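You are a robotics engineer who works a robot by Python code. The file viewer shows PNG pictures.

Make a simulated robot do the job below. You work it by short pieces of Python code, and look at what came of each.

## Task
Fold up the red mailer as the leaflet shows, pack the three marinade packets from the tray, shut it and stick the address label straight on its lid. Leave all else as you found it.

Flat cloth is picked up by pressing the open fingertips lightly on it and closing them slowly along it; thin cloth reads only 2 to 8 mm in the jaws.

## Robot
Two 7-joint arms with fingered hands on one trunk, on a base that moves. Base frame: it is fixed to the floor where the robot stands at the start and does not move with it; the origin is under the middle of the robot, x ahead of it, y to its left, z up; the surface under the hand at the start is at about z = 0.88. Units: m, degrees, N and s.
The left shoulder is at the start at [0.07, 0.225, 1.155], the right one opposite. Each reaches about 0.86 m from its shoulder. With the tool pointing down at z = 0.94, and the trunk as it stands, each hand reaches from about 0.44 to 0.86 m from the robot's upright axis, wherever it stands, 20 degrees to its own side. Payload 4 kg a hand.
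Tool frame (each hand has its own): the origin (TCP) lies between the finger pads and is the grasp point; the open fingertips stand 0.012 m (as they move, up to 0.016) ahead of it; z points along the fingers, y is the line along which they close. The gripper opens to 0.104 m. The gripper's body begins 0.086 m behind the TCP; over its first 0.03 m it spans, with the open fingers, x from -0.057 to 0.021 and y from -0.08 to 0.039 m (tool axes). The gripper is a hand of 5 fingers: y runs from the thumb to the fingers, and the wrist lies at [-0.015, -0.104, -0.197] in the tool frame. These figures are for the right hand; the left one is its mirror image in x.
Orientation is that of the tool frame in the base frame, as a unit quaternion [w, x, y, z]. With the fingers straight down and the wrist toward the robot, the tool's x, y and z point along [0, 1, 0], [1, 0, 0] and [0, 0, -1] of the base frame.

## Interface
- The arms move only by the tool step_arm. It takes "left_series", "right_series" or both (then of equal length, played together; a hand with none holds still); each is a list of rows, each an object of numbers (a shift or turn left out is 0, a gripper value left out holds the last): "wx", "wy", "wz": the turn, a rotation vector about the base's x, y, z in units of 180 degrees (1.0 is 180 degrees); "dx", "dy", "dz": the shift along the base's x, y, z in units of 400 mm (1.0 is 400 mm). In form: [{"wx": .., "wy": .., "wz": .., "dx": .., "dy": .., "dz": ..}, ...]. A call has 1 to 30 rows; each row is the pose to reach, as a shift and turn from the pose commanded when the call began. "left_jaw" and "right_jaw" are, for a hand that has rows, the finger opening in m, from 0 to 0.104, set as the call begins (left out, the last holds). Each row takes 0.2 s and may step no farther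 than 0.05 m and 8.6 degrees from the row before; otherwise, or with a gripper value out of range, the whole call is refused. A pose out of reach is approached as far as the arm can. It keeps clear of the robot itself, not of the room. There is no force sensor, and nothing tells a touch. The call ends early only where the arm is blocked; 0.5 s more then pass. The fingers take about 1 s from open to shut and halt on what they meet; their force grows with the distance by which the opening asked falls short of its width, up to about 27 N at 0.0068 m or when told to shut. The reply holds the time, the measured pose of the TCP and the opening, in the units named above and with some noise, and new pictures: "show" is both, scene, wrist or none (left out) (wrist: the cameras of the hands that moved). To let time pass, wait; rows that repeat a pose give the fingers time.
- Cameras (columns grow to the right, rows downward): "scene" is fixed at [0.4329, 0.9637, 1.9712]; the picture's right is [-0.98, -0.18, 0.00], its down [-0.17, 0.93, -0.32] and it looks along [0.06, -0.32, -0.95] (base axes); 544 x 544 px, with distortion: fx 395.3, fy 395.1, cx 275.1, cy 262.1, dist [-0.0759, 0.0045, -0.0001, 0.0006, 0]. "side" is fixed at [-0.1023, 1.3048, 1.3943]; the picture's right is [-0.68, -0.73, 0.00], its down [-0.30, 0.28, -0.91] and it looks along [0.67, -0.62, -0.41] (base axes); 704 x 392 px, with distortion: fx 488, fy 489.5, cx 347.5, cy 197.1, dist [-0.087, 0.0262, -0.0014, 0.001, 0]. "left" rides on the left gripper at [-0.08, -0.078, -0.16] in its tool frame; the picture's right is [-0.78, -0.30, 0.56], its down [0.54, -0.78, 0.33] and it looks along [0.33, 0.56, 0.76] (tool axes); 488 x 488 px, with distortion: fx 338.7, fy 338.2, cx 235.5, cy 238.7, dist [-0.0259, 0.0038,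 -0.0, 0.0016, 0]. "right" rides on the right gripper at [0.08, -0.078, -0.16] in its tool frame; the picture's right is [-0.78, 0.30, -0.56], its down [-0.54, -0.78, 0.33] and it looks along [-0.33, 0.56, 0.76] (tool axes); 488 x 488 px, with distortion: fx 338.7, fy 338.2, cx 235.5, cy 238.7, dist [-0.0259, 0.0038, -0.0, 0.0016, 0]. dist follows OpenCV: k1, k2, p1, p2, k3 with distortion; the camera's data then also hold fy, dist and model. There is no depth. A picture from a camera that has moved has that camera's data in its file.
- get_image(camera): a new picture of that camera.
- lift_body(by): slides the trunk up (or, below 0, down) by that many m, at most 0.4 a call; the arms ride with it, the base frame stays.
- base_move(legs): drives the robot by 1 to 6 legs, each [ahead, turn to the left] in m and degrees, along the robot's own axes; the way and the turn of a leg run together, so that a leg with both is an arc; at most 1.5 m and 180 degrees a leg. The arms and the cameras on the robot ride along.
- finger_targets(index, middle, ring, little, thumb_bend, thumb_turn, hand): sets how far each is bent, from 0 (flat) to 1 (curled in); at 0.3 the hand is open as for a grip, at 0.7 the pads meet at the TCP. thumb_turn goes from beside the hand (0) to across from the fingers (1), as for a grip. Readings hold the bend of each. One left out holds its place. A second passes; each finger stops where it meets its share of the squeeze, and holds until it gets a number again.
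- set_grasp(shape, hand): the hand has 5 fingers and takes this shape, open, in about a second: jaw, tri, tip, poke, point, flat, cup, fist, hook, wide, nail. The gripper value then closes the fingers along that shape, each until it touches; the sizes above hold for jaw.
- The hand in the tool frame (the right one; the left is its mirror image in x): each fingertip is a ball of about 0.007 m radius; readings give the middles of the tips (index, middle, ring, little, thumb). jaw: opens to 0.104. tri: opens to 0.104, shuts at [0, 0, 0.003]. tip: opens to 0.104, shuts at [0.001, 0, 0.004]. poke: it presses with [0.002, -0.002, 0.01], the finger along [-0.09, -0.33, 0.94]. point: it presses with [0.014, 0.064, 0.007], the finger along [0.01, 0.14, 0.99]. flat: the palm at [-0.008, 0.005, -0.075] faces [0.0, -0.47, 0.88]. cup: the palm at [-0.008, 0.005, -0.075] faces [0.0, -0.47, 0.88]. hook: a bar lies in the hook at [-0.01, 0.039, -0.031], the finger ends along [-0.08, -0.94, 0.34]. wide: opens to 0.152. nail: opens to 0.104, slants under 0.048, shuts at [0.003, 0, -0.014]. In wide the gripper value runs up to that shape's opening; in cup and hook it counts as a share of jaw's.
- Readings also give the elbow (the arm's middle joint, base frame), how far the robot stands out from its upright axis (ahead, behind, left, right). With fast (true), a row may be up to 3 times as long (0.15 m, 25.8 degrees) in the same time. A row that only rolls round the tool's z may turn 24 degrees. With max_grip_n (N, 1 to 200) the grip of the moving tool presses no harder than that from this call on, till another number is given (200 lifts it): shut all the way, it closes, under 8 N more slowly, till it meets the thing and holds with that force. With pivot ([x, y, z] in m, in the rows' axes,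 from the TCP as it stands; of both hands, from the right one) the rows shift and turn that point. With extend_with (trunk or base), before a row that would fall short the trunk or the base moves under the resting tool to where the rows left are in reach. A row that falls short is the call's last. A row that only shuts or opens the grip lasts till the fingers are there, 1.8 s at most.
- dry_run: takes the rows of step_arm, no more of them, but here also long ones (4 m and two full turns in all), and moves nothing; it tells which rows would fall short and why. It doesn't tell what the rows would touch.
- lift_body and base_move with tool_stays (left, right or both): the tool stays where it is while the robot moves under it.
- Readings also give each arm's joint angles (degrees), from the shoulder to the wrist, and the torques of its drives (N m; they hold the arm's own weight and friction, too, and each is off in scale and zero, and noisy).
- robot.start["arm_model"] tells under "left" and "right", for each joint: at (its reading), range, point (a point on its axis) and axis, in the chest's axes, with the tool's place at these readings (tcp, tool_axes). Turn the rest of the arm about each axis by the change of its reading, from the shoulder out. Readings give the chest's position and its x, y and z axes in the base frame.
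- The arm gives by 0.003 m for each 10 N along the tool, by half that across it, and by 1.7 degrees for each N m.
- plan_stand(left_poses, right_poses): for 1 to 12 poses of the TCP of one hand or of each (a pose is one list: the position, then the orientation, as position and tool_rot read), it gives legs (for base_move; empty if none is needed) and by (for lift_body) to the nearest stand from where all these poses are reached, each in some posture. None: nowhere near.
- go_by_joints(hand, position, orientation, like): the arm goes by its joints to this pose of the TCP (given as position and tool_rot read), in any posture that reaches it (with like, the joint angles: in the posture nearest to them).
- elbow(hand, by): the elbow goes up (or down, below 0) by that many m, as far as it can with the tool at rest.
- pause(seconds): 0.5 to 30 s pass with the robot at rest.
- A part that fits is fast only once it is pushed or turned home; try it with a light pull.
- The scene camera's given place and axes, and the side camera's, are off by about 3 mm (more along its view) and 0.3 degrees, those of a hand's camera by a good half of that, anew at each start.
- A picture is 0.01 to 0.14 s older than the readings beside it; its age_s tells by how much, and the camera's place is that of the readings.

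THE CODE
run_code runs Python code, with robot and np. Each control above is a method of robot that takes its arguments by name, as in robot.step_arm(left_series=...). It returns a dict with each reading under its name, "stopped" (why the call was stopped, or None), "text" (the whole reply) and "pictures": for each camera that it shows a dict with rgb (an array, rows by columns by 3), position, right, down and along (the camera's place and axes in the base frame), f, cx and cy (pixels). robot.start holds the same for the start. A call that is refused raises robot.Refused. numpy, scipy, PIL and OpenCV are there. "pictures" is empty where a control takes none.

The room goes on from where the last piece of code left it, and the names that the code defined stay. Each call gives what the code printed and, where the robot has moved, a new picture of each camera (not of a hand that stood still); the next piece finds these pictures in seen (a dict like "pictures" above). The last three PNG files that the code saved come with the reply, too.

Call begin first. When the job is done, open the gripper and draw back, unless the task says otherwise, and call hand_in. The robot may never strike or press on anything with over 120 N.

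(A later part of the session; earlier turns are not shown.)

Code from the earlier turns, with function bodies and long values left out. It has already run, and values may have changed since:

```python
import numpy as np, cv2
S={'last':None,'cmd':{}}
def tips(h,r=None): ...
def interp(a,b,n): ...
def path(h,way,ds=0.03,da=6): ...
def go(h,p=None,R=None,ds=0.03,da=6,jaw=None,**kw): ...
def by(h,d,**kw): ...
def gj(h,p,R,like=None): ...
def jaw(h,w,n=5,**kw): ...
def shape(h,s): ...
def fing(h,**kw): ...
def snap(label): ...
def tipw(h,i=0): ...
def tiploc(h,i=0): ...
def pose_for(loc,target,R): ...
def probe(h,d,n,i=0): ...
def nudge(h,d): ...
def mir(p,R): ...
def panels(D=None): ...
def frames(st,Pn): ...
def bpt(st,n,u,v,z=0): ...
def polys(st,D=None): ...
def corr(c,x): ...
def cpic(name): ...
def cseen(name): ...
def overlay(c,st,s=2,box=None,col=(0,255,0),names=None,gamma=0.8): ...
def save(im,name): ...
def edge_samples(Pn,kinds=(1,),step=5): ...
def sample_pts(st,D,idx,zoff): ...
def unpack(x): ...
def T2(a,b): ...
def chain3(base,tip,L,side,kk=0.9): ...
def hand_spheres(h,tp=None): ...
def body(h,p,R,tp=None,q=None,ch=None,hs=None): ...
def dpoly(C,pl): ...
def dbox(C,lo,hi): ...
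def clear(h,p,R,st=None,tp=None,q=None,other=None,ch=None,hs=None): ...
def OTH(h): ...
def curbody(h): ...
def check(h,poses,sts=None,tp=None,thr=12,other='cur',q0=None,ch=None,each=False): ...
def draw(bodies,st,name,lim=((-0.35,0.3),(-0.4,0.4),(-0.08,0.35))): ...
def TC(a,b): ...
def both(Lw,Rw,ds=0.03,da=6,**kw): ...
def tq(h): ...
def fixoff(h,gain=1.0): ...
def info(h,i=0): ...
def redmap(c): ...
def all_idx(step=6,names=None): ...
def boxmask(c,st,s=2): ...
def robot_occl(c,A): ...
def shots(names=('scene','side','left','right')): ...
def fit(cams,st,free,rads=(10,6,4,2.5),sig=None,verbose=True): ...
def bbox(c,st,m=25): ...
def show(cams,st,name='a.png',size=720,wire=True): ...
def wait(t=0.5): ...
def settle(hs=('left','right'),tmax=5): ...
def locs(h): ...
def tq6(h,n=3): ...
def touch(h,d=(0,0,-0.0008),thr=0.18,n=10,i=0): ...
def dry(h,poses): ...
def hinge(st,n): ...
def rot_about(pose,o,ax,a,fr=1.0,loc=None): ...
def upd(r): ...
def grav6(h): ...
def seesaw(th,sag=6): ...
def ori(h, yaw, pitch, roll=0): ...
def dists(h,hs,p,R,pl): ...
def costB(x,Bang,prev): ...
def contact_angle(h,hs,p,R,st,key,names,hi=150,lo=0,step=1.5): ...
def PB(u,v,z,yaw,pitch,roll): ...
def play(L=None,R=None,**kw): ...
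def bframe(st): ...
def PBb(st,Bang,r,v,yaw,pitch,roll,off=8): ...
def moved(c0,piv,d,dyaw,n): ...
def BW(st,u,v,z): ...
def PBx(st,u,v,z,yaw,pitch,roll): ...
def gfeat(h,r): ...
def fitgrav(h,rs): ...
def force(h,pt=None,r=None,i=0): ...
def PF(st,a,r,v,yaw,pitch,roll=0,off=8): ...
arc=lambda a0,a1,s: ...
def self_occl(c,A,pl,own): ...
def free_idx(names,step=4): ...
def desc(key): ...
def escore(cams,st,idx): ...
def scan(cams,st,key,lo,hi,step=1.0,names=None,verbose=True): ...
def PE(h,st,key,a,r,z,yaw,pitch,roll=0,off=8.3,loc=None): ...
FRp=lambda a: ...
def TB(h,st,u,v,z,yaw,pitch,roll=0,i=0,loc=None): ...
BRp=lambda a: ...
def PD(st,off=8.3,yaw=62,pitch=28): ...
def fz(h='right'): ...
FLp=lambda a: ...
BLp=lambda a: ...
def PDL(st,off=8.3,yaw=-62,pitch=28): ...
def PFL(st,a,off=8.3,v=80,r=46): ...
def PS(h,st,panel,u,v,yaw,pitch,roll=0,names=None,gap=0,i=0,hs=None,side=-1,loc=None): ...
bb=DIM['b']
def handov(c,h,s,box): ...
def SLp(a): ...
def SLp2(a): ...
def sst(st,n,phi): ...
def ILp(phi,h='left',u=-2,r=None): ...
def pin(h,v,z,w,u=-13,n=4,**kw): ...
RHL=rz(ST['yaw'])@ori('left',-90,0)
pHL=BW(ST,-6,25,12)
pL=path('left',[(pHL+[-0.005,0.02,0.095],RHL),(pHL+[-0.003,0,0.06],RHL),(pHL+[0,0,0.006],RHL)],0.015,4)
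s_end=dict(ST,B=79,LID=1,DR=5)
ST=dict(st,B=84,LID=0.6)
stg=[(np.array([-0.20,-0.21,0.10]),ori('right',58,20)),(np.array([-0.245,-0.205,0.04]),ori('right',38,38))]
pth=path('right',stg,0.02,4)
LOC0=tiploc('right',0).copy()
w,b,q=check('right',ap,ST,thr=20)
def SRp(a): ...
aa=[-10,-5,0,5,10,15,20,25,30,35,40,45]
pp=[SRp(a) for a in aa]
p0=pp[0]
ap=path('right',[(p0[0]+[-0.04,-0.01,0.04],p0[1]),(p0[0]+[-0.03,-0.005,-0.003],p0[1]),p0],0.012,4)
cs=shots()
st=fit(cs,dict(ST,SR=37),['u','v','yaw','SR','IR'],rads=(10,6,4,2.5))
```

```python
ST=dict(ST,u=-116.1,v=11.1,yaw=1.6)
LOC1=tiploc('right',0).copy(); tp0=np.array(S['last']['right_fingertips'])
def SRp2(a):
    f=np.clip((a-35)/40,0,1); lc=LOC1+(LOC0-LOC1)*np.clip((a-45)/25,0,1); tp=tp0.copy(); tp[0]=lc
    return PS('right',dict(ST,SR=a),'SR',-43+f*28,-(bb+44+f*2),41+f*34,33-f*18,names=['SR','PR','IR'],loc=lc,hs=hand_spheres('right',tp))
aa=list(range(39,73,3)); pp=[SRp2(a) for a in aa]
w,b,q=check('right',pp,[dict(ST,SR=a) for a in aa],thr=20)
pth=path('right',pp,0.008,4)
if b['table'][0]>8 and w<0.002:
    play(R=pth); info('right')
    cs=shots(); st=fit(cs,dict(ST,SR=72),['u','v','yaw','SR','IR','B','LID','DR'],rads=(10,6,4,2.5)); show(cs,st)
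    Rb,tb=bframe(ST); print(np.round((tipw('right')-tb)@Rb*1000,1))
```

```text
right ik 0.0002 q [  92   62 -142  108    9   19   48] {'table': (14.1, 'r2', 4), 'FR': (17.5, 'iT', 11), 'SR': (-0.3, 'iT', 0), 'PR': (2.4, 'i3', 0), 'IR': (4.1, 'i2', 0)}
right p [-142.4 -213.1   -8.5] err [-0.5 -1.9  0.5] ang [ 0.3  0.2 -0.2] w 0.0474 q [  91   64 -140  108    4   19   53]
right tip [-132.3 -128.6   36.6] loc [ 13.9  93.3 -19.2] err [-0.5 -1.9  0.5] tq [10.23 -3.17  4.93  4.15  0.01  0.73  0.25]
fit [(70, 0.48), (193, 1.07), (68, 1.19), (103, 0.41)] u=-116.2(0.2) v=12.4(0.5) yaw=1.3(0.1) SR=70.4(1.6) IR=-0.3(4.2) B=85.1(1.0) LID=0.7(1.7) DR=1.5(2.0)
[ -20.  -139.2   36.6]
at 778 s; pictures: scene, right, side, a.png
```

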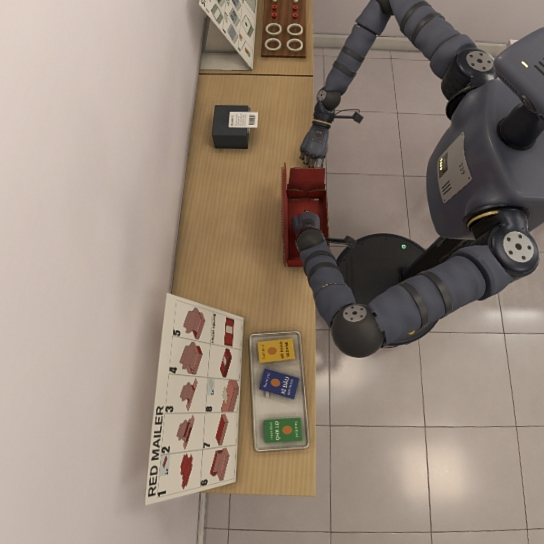

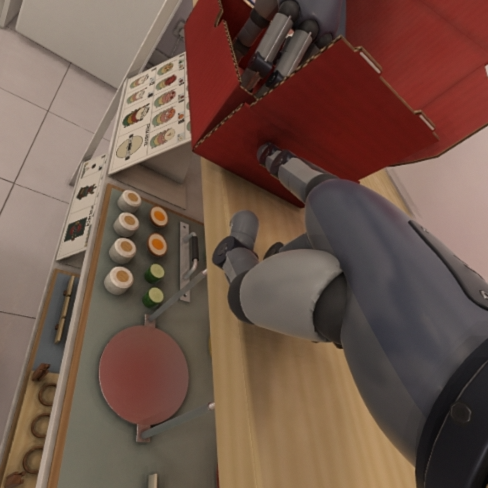

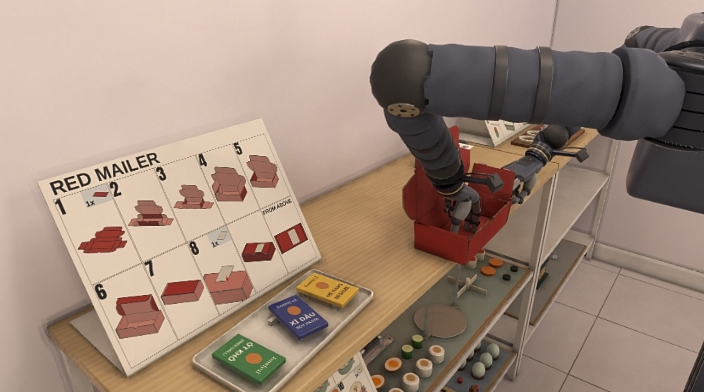

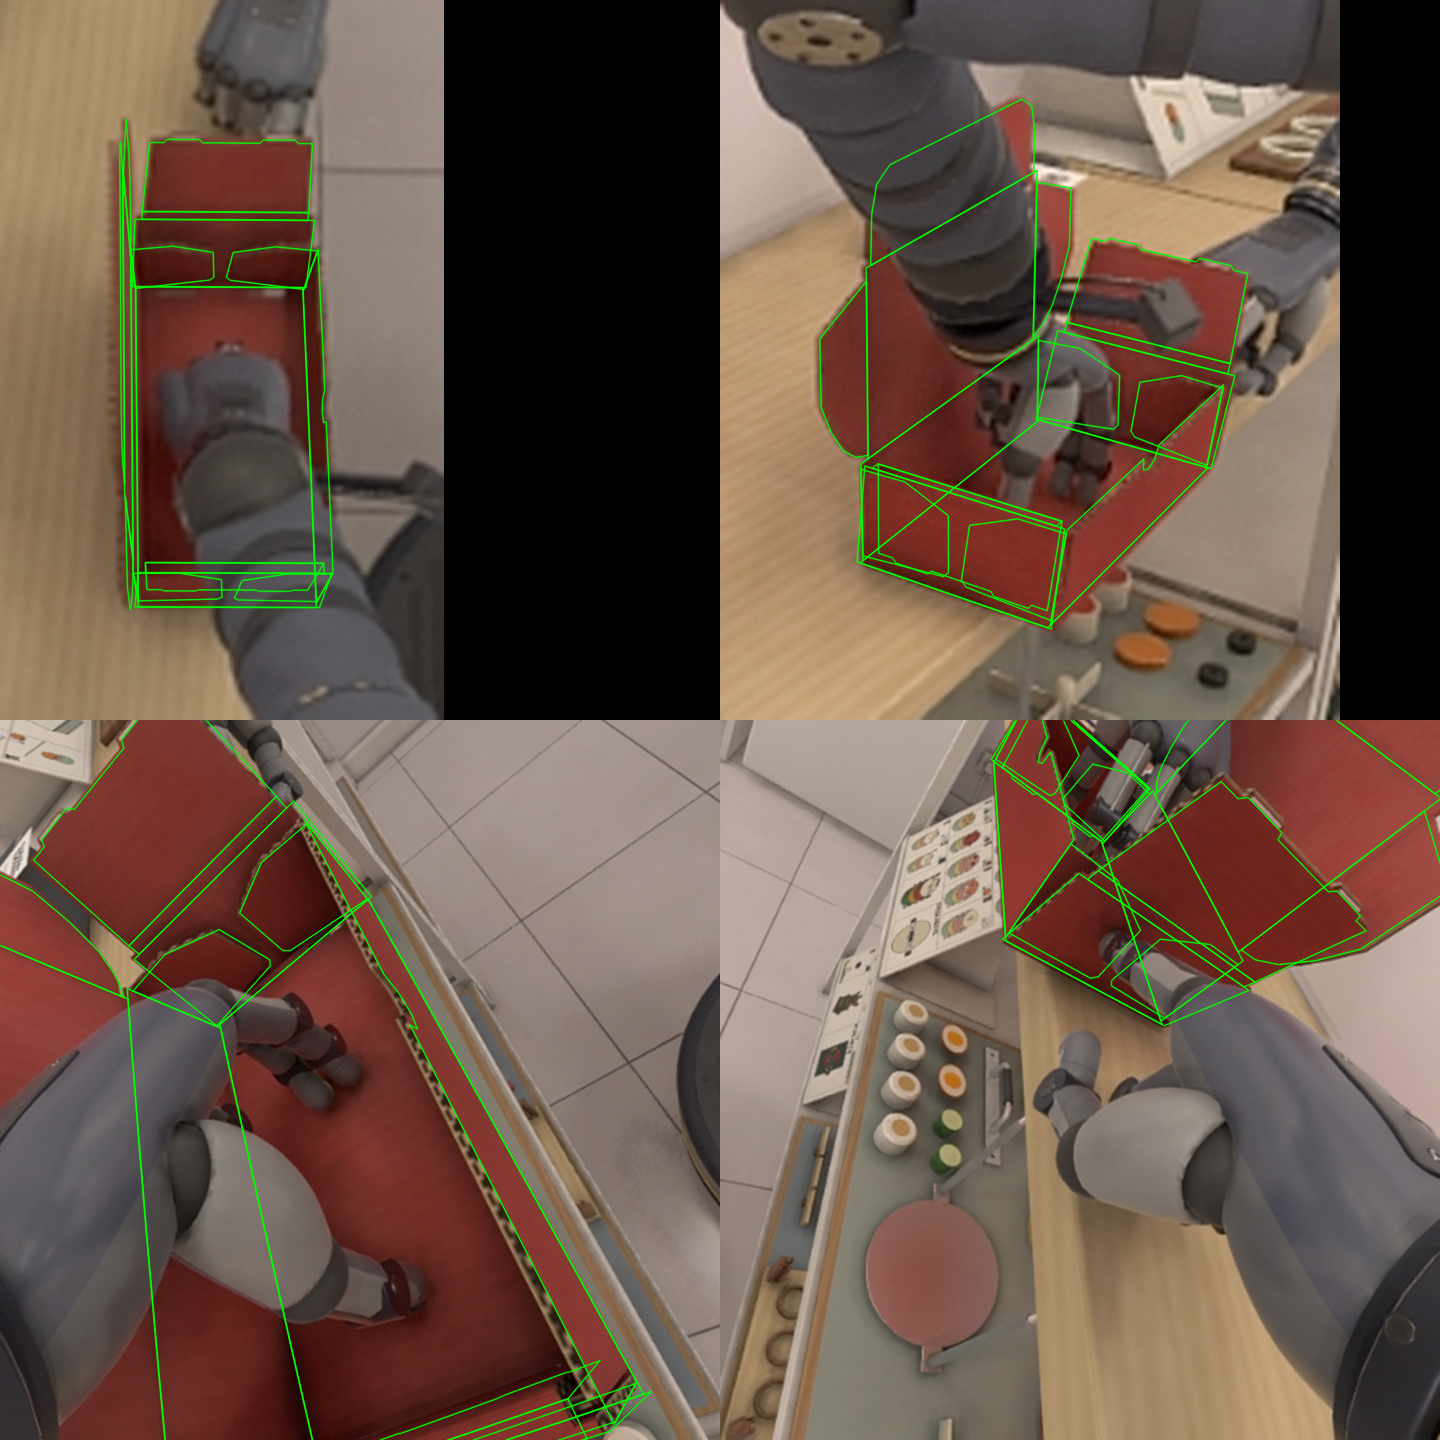

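```python
by('right',(0,0.0165,0.005),ds=0.003); print(np.round((tipw('right')-tb)@Rb*1000,1)); wait(8)
cs1=shots(); st1=fit(cs1,dict(ST,SR=89),['u','v','yaw','SR','IR'],rads=(8,6,4,2.5))
by('right',(0,-0.015,0.0),ds=0.004,quiet=True); by('right',(0,-0.04,0.035),ds=0.01)
pth=path('right',[(np.array([-0.135,-0.225,0.10]),ori('right',85,25))],0.015,4); check('right',pth,dict(ST,SR=66),thr=25)
play(R=pth); shape('right','jaw'); jaw('right',0.045); settle(('right',)); print(locs('right'))
cs=shots(); st=fit(cs,dict(ST,SR=66),['u','v','yaw','SR','IR'],rads=(8,6,4,2.5)); st=scan(cs,st,'F',75,105,names=['F']); show(cs,st)
```

```text
right p [-142.7 -195.1   -3.5] err [-0.7 -0.5  0.5] ang [ 0.4  0.  -0.1] w 0.05 q [  88   63 -135  109   -1   16   58]
[  -8.8 -124.9   44.2]
fit [(73, 1.24), (193, 0.7), (57, 4.23), (91, 1.01)] u=-120.4(0.3) v=15.4(0.5) yaw=0.7(0.2) SR=82.5(2.4) IR=16.3(4.3)
right p [-143.2 -250.9   30.9] err [-1.2 -1.3 -0.1] ang [ 0.1 -0.3 -0.1] w 0.0503 q [  97   74 -137  110  -22   27   77]
right ik 0.0 q [ 101   73 -131  108  -17   43   75] {'IR': (-3.3, 'iT', 1)}
right p [-136.9 -224.4  100.6] err [-1.9  0.6  0.6] ang [-0.2 -0.2 -0.2] w 0.0507 q [ 103   75 -130  110  -20   44   79]
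[[6.0, 30.3, 3.7], [-11.2, 30.6, 4.3], [-28.2, 30.2, 1.1], [-43.6, 32.1, -12.2], [0.7, -30.3, 2.8]]
fit [(65, 0.36), (194, 1.31), (72, 0.89), (132, 0.61)] u=-117.8(0.2) v=14.0(0.4) yaw=0.3(0.1) SR=63.2(1.3) IR=9.7(3.1)
scan F 87.0 peak 13.5 med 1.1 [(86.0, 2.3), (85.0, 4.1), (89.0, 3.3), (87.0, 9.4)]
at 796 s; pictures: scene, right, side, a.png
```

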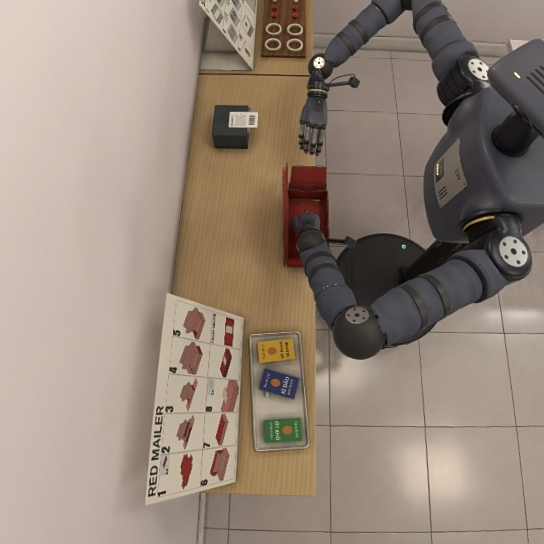

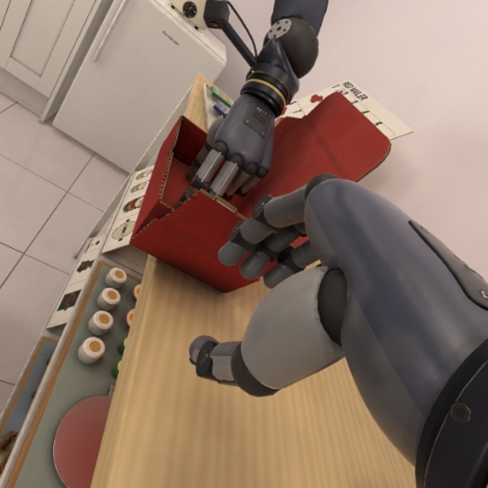

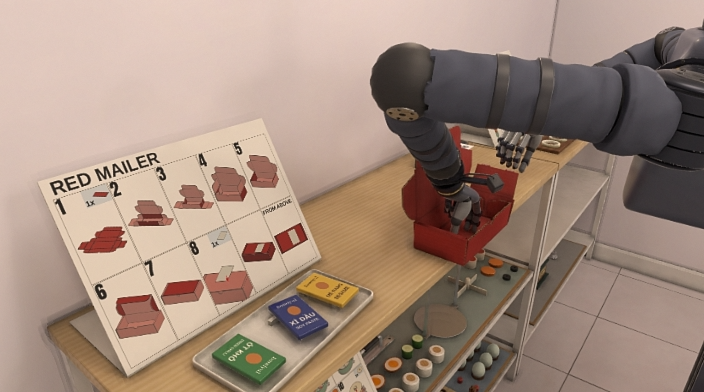

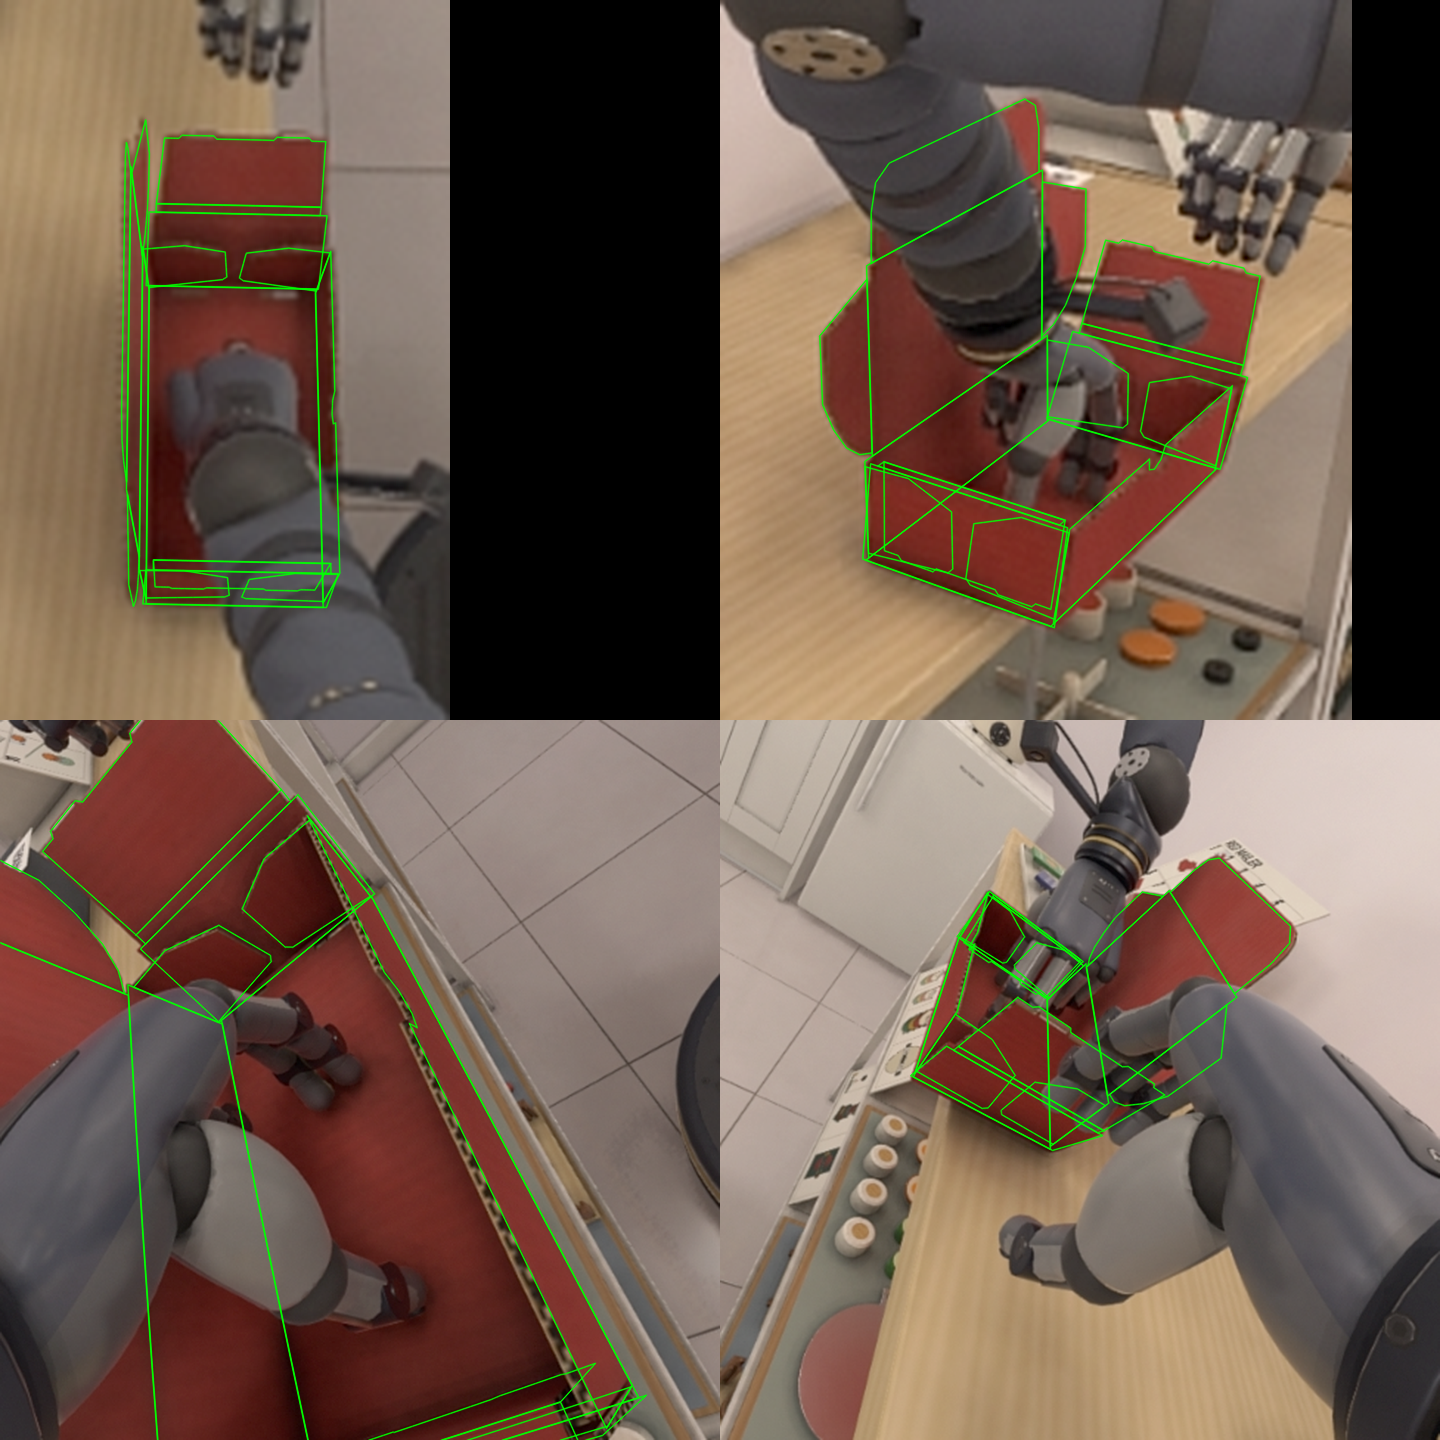

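```python
ST=dict(st,v=13,SR=66,PR=0,IR=2)
ph=list(range(50,206,5)); pp=[ILp(a,'right') for a in ph]
Rb,tb=bframe(ST)
hb=curbody('left')
print([ (a,round(float((dpoly(hb[0],polys(sst(ST,'R',a))['IR'])-hb[1]).min()*1000),1)) for a in (150,165,180,195,210)])
ap=path('right',[pp[0]],0.012,4)
w,b,q=check('right',ap,ST,thr=20); check('right',pp,[sst(ST,'R',a) for a in ph],q0=q,thr=20)
dry('right',ap+pp[1::2])
```

```text
[(150, 35.2), (165, 24.8), (180, 17.7), (195, 13.7), (210, 18.8)]
right ik 0.0 q [  80   65 -121   94    5   57   50] {}
right ik 0.0001 q [ 115   33 -144  115  -37   16  116] {'FR': (13.9, 'tT', 28), 'SR': (12.6, 'tT', 26), 'PR': (12.6, 'tT', 26), 'IR': (-0.4, 'm3', 2), 'other': (23.7, 'm3/m1', 31)}
dry: every row is in reach
right fingertips at the last pose, as now bent (base frame): [[0.405, 0.401, 0.938], [0.422, 0.403, 0.938], [0.438, 0.407, 0.941], [0.453, 0.41, 0.954], [0.419, 0.342, 0.939]]
at 796 s; pictures: scene, side
```

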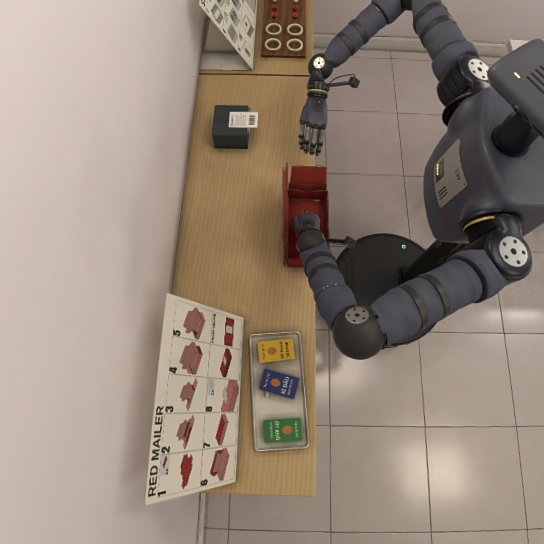

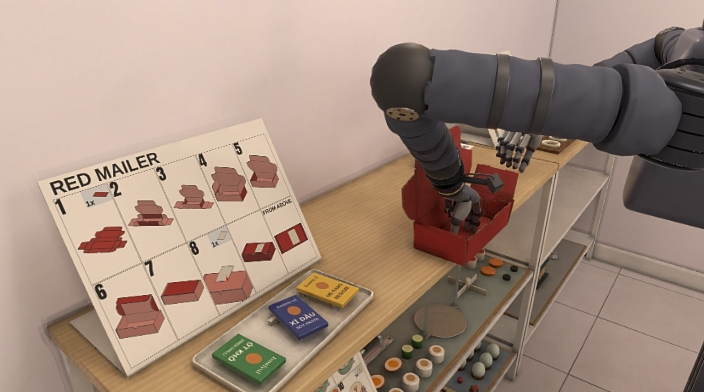

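```python
play(R=ap); fixoff('right')
play(R=path('right',pp[1:],0.007,3)); info('right',1); print(locs('right'))
cs=shots(); st=fit(cs,sst(ST,'R',203),['u','v','yaw'],rads=(4,2.5)); show(cs,st)
save(np.hstack([overlay(cs['left'],None,3,(0,0,288,300),gamma=0.55),overlay(cs['right'],None,3,(68,120,338,420),gamma=0.6)]),'b.png')
```

```text
right p [-130.6 -197.    56.8] err [-0.8 -1.5 -0.4] ang [-0.2 -0.1  0. ] w 0.045 q [  80   66 -120   96    4   57   51]
right p [-130.6  -90.8   63.3] err [-0.2  1.9  1.9] ang [-0.  -0.3  0.1] w 0.0442 q [ 117   31 -147  116  -26   14  107]
right tip [-119.6  -60.1   59.1] loc [-11.2  30.6   4.3] err [-0.2  1.9  1.9] tq [13.7  -3.02  3.27  0.97 -0.21 -0.39  0.25]
[[6.2, 28.6, 3.7], [-11.2, 30.6, 4.3], [-28.2, 30.2, 1.1], [-43.6, 32.1, -12.2], [0.7, -30.3, 2.8]]
fit [(53, 0.98), (180, 1.8), (60, 0.83), (97, 0.51)] u=-117.7(0.2) v=12.1(0.4) yaw=0.1(0.1)
at 806 s; pictures: scene, right, side, a.png, b.png
```

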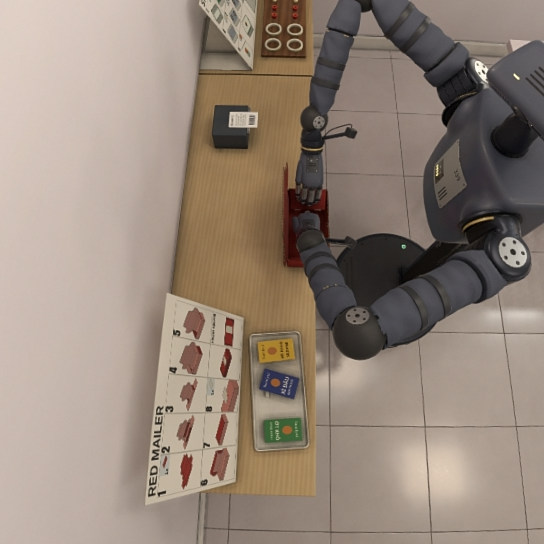

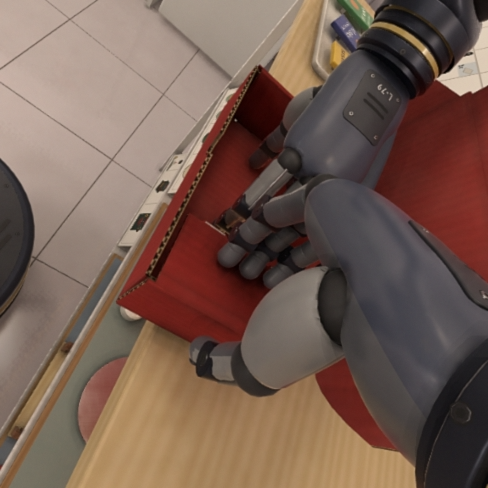

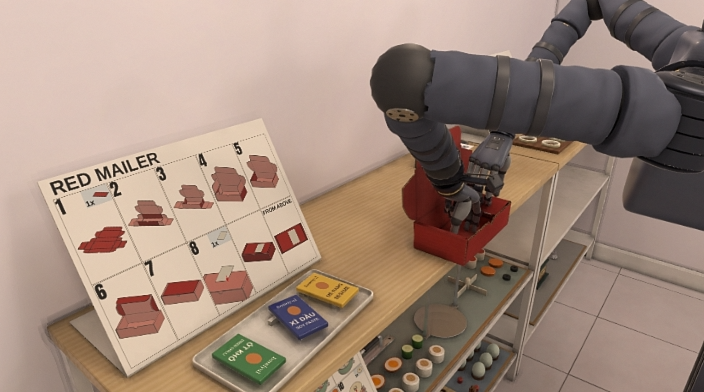

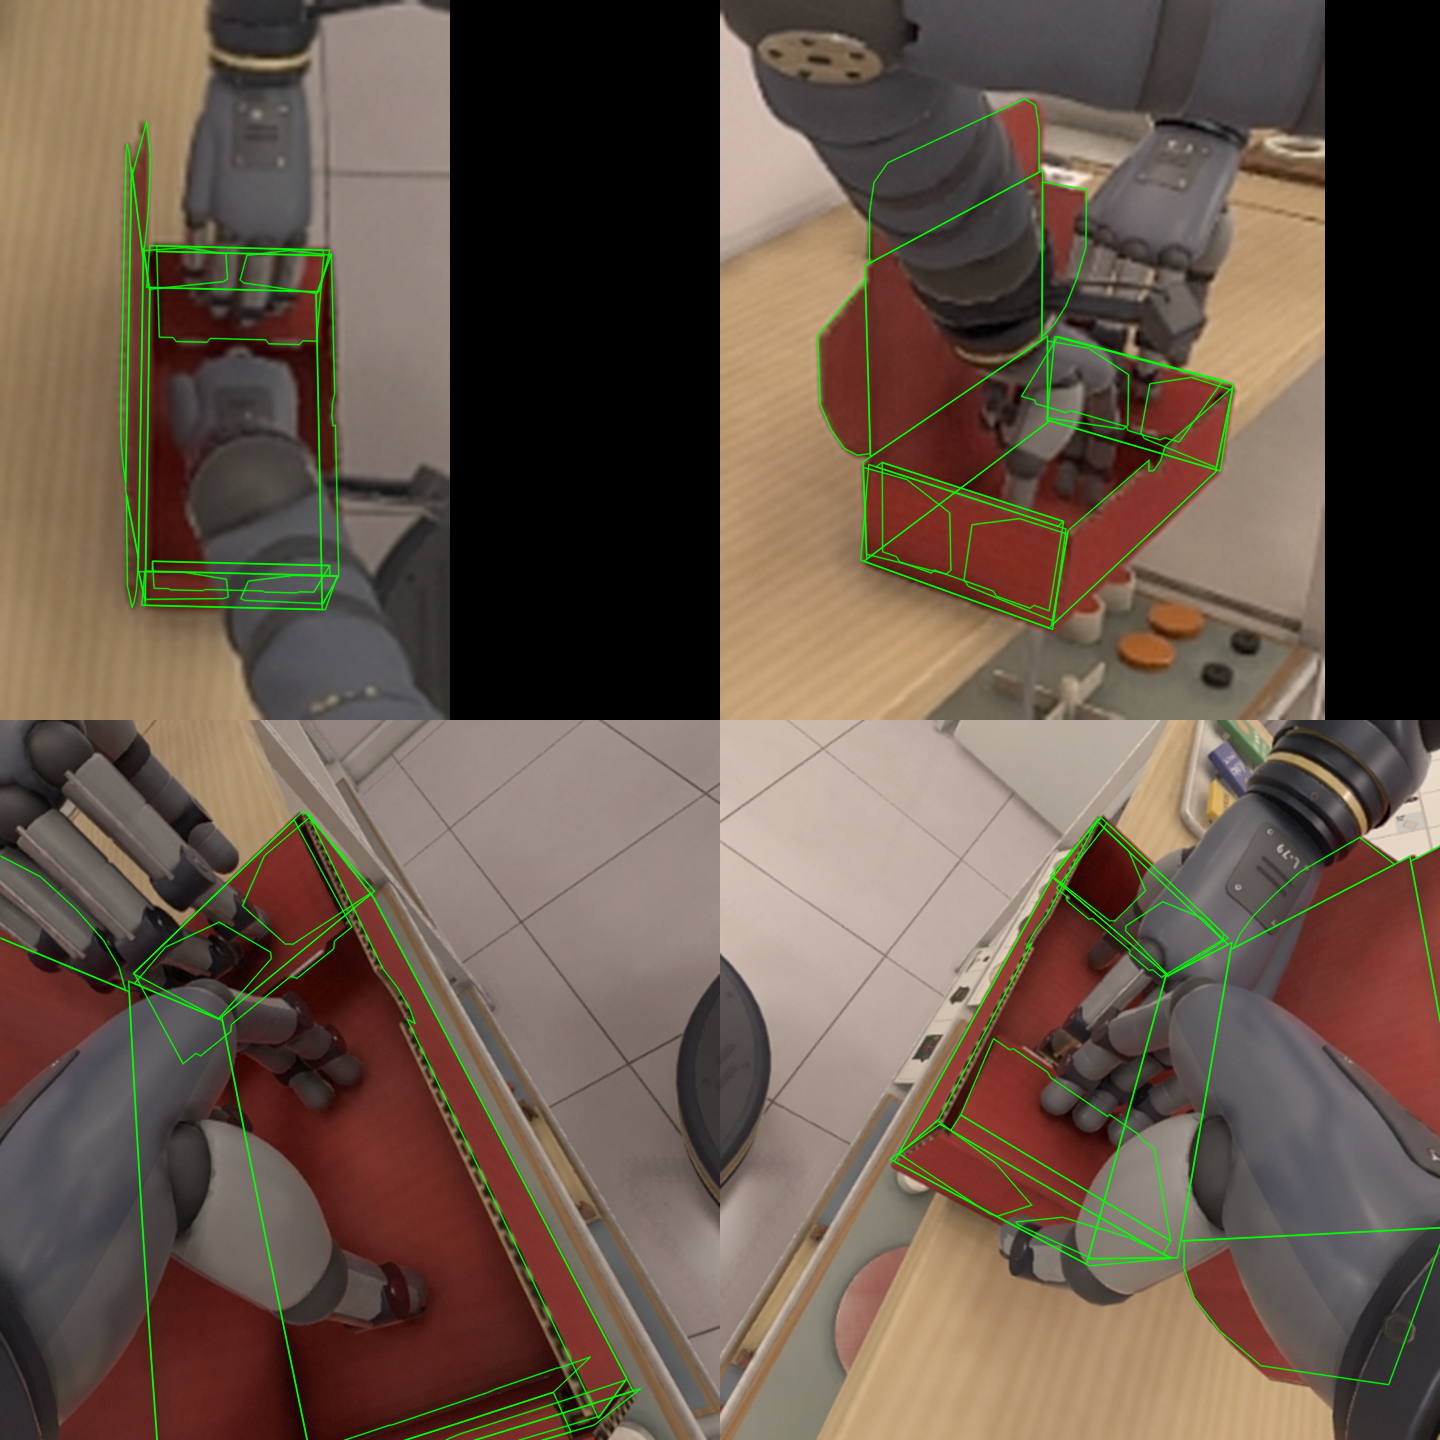

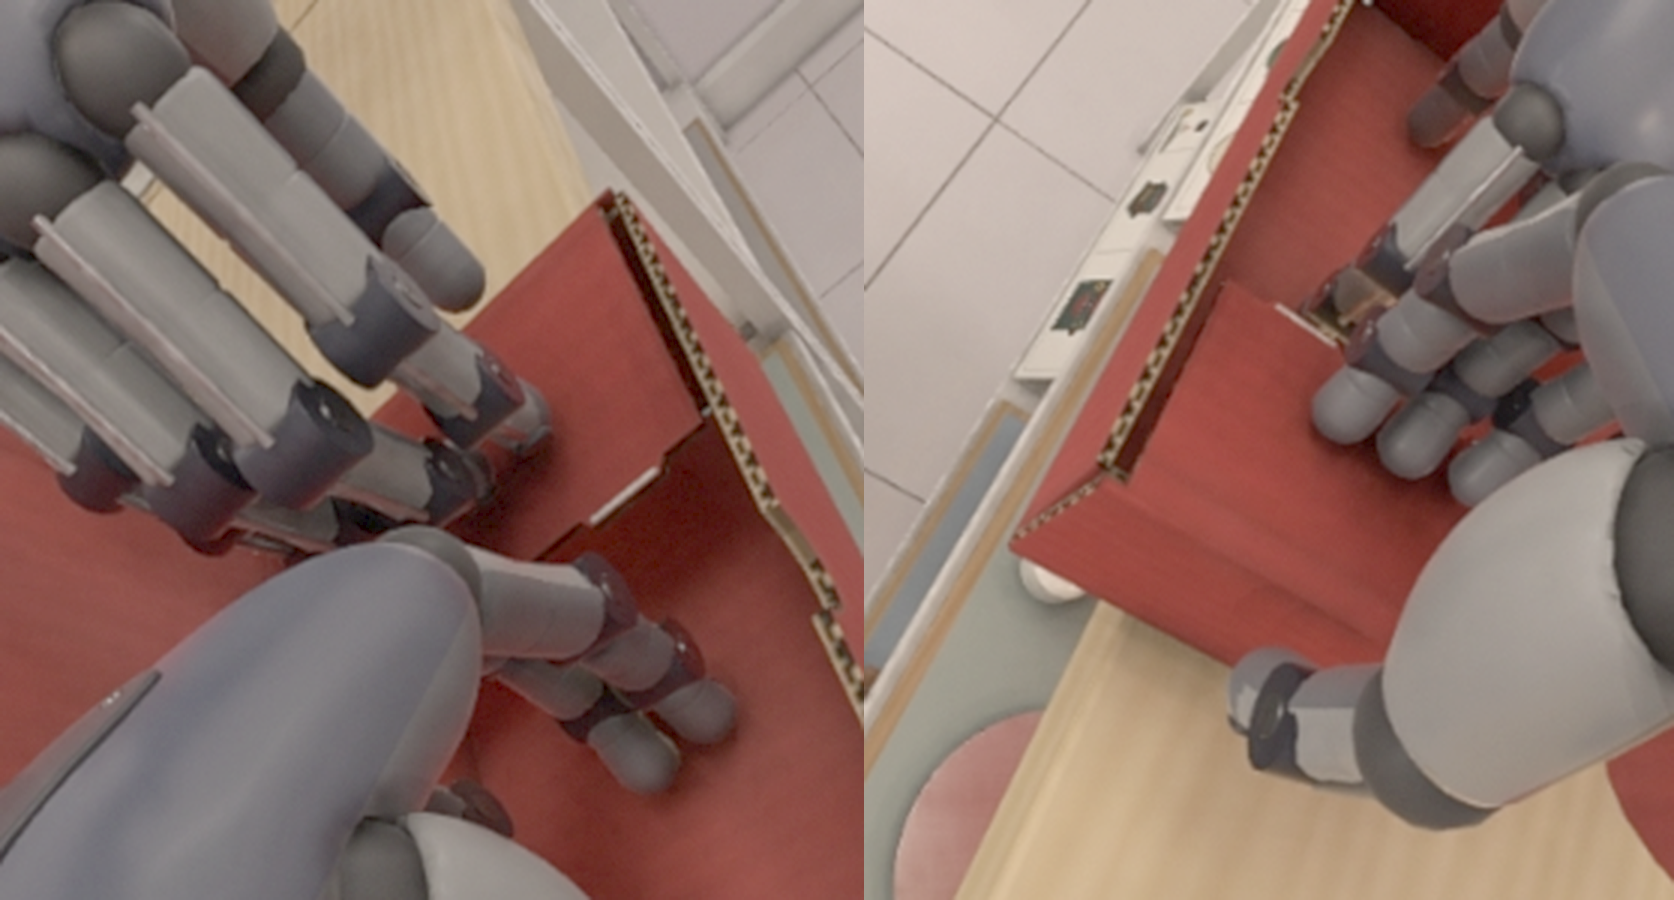

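```python
ST=dict(ST,u=-117.7,v=12.2,yaw=0.15)
pin('right',102,53,0.038); pin('right',99,45,0.032); pin('right',100,38,0.029); pin('right',102.5,32,0.023)
pin('right',105.5,32,0.015,max_grip_n=15); pin('right',107,33,0.0,n=3); pin('right',108,35,0.0,n=3,max_grip_n=27); pin('right',109,36.5,0.0,n=3)
cs=shots()
save(np.hstack([overlay(cs['left'],None,4,(88,40,288,240),gamma=0.5),overlay(cs['right'],None,4,(108,180,308,380),gamma=0.5)]),'b.png')
```

```text
w 39.5 idx [-18.7 -74.5  49.7] mid [ -1.5 -74.3  50.6] ring [ 15.1 -72.7  53.2] th [ -12.2 -128.6   51.7] err [0.5 1.6 1.1]
w 31.1 idx [-20.2 -78.1  44.1] mid [ -3.5 -76.6  44.6] ring [ 13.5 -80.9  46.7] th [ -14.  -122.3   44.7] err [-1.  -0.3  3. ]
w 31.1 idx [-19.1 -78.6  35.4] mid [ -2.2 -78.   36.2] ring [ 15.5 -81.6  39.8] th [ -12.7 -122.7   37. ] err [-0.   0.1  1.3]
w 23.2 idx [-20.  -85.4  31.7] mid [ -3.4 -85.8  32.2] ring [ 13.1 -88.2  35.5] th [ -14.6 -120.7   32.2] err [-1.1 -0.1  2.8]
w 20.5 idx [-18.2 -90.2  29.6] mid [ -0.8 -89.8  30.1] ring [ 15.2 -90.5  32.5] th [ -12.  -120.5   30.3] err [ 1.  -0.3  0.7]
w 19.9 idx [-18.3 -90.5  29.9] mid [ -0.9 -90.2  30.4] ring [ 15.1 -90.9  32.9] th [ -12.3 -120.5   31.4] err [0.9 0.8 0. ]
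w 10.5 idx [-19.6 -99.3  29.2] mid [ -2.1 -98.9  30.5] ring [ 13.4 -97.4  33.4] th [ -13.7 -117.4   31.1] err [-1.1 -1.  -2.6]
w 8.6 idx [-19.3 -99.6  31.8] mid [ -4.9 -98.8  32.3] ring [ 12.6 -98.2  35.7] th [ -14.  -118.1   31.7] err [-1.4  0.2 -2.4]
at 815 s; pictures: scene, right, side, b.png
```

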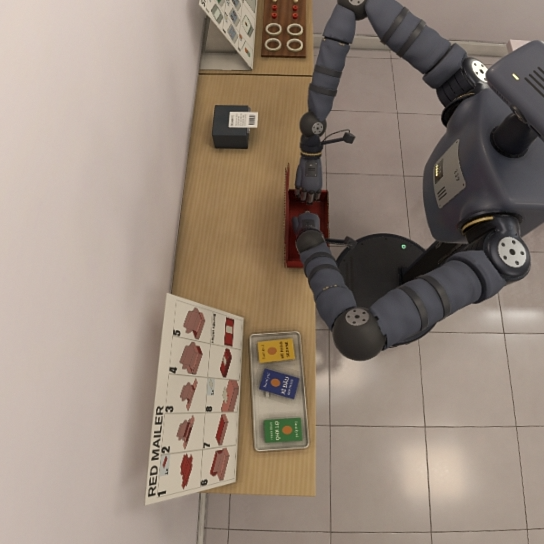

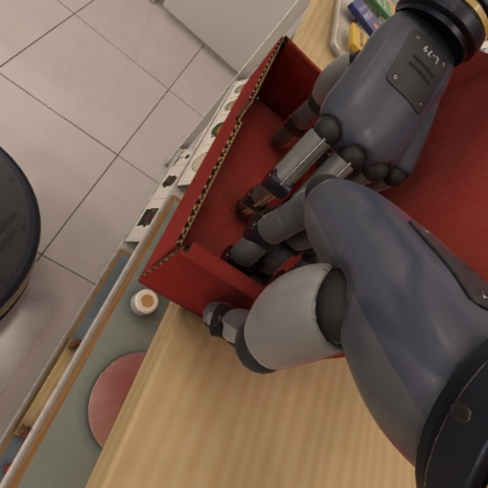

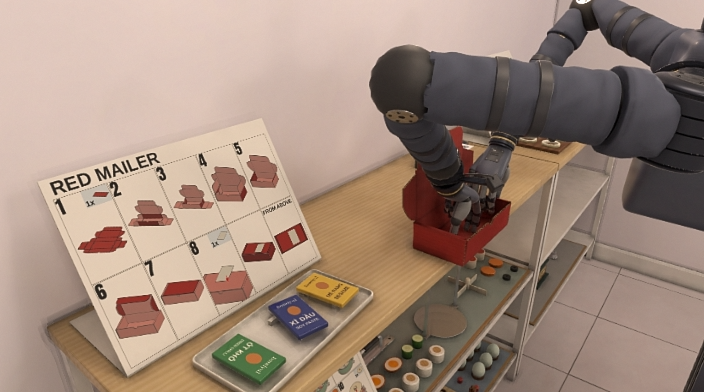

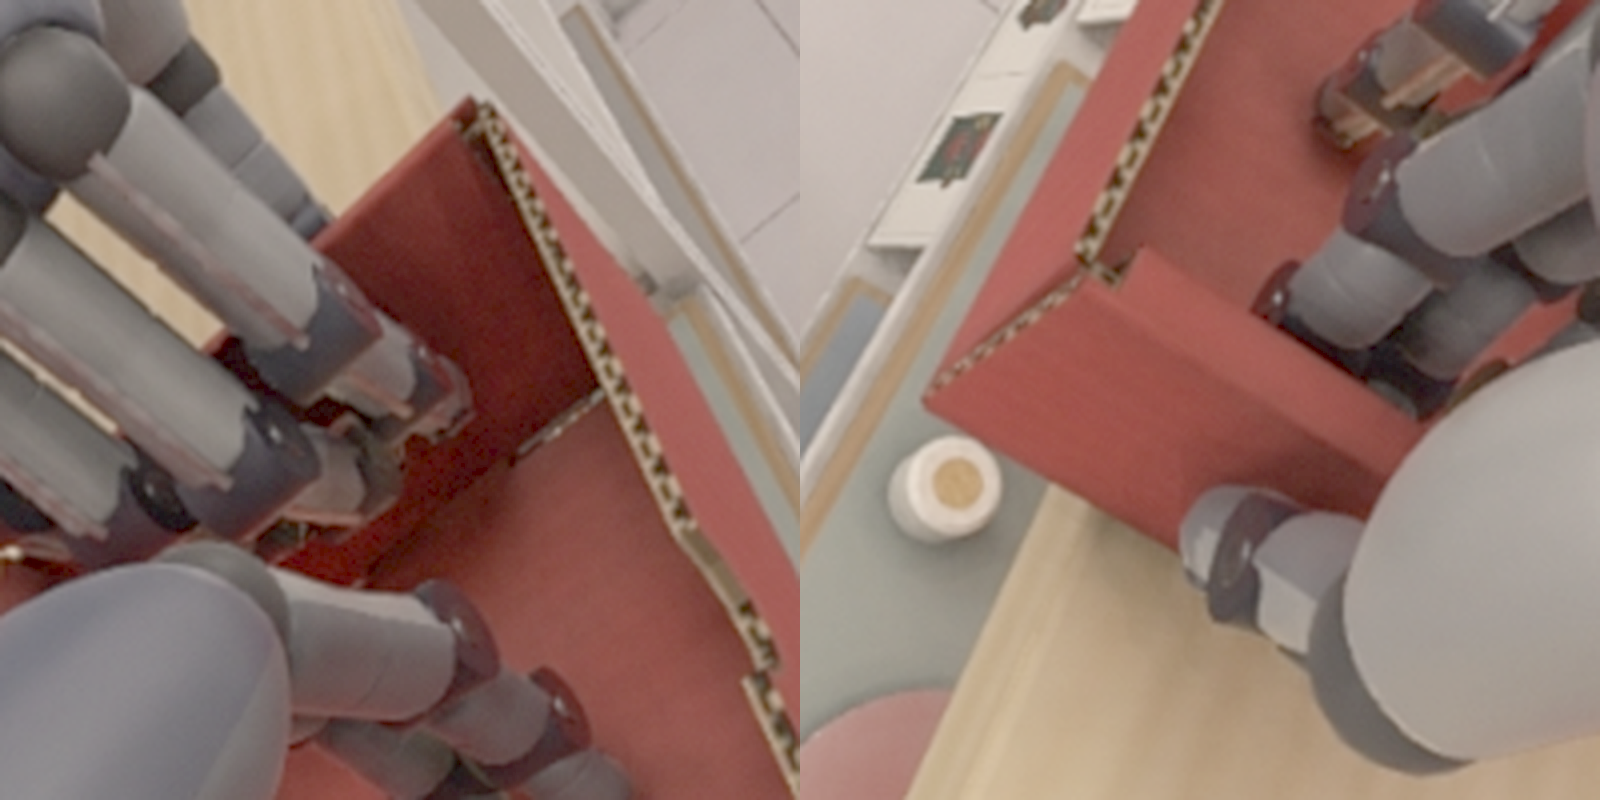

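```python
pin('right',109.5,32,0.0,n=3); pin('right',109.5,30,0.0,n=2); wait(6)
pin('right',109.5,33,0.0,n=2)
pin('right',109.5,33,0.016,n=4); pin('right',106,33,0.04,n=5)
cs=shots()
save(np.hstack([overlay(cs['left'],None,4,(88,40,288,240),gamma=0.5),overlay(cs['right'],None,4,(108,180,308,380),gamma=0.5)]),'b.png')
```

```text
w 8.6 idx [-18.8 -99.3  30.6] mid [ -4.4 -98.6  31.1] ring [ 13.1 -98.   34.6] th [ -13.5 -117.8   30.5] err [-1.   1.   0.9]
w 8.0 idx [-18.8 -99.4  30.5] mid [ -3.  -99.2  29.8] ring [ 13.4 -98.8  34. ] th [ -13.6 -117.9   30.4] err [-1.   0.9  2.8]
w 7.0 idx [ -19.1 -100.4   29.9] mid [  -4.  -100.2   29.8] ring [ 13.5 -99.9  33.6] th [ -14.9 -118.6   30.2] err [-2.3  0.2 -0.4]
w 17.3 idx [-20.4 -92.8  28.8] mid [ -2.9 -93.3  29.7] ring [ 15.  -93.2  33.7] th [ -14.3 -123.5   32.2] err [-0.9  1.   0.6]
w 40.3 idx [-19.1 -78.2  28.4] mid [ -2.  -77.7  29. ] ring [ 14.5 -77.4  33.1] th [ -13.3 -133.1   30.6] err [0.1 1.2 0.3]
at 827 s; pictures: scene, right, side, b.png
```

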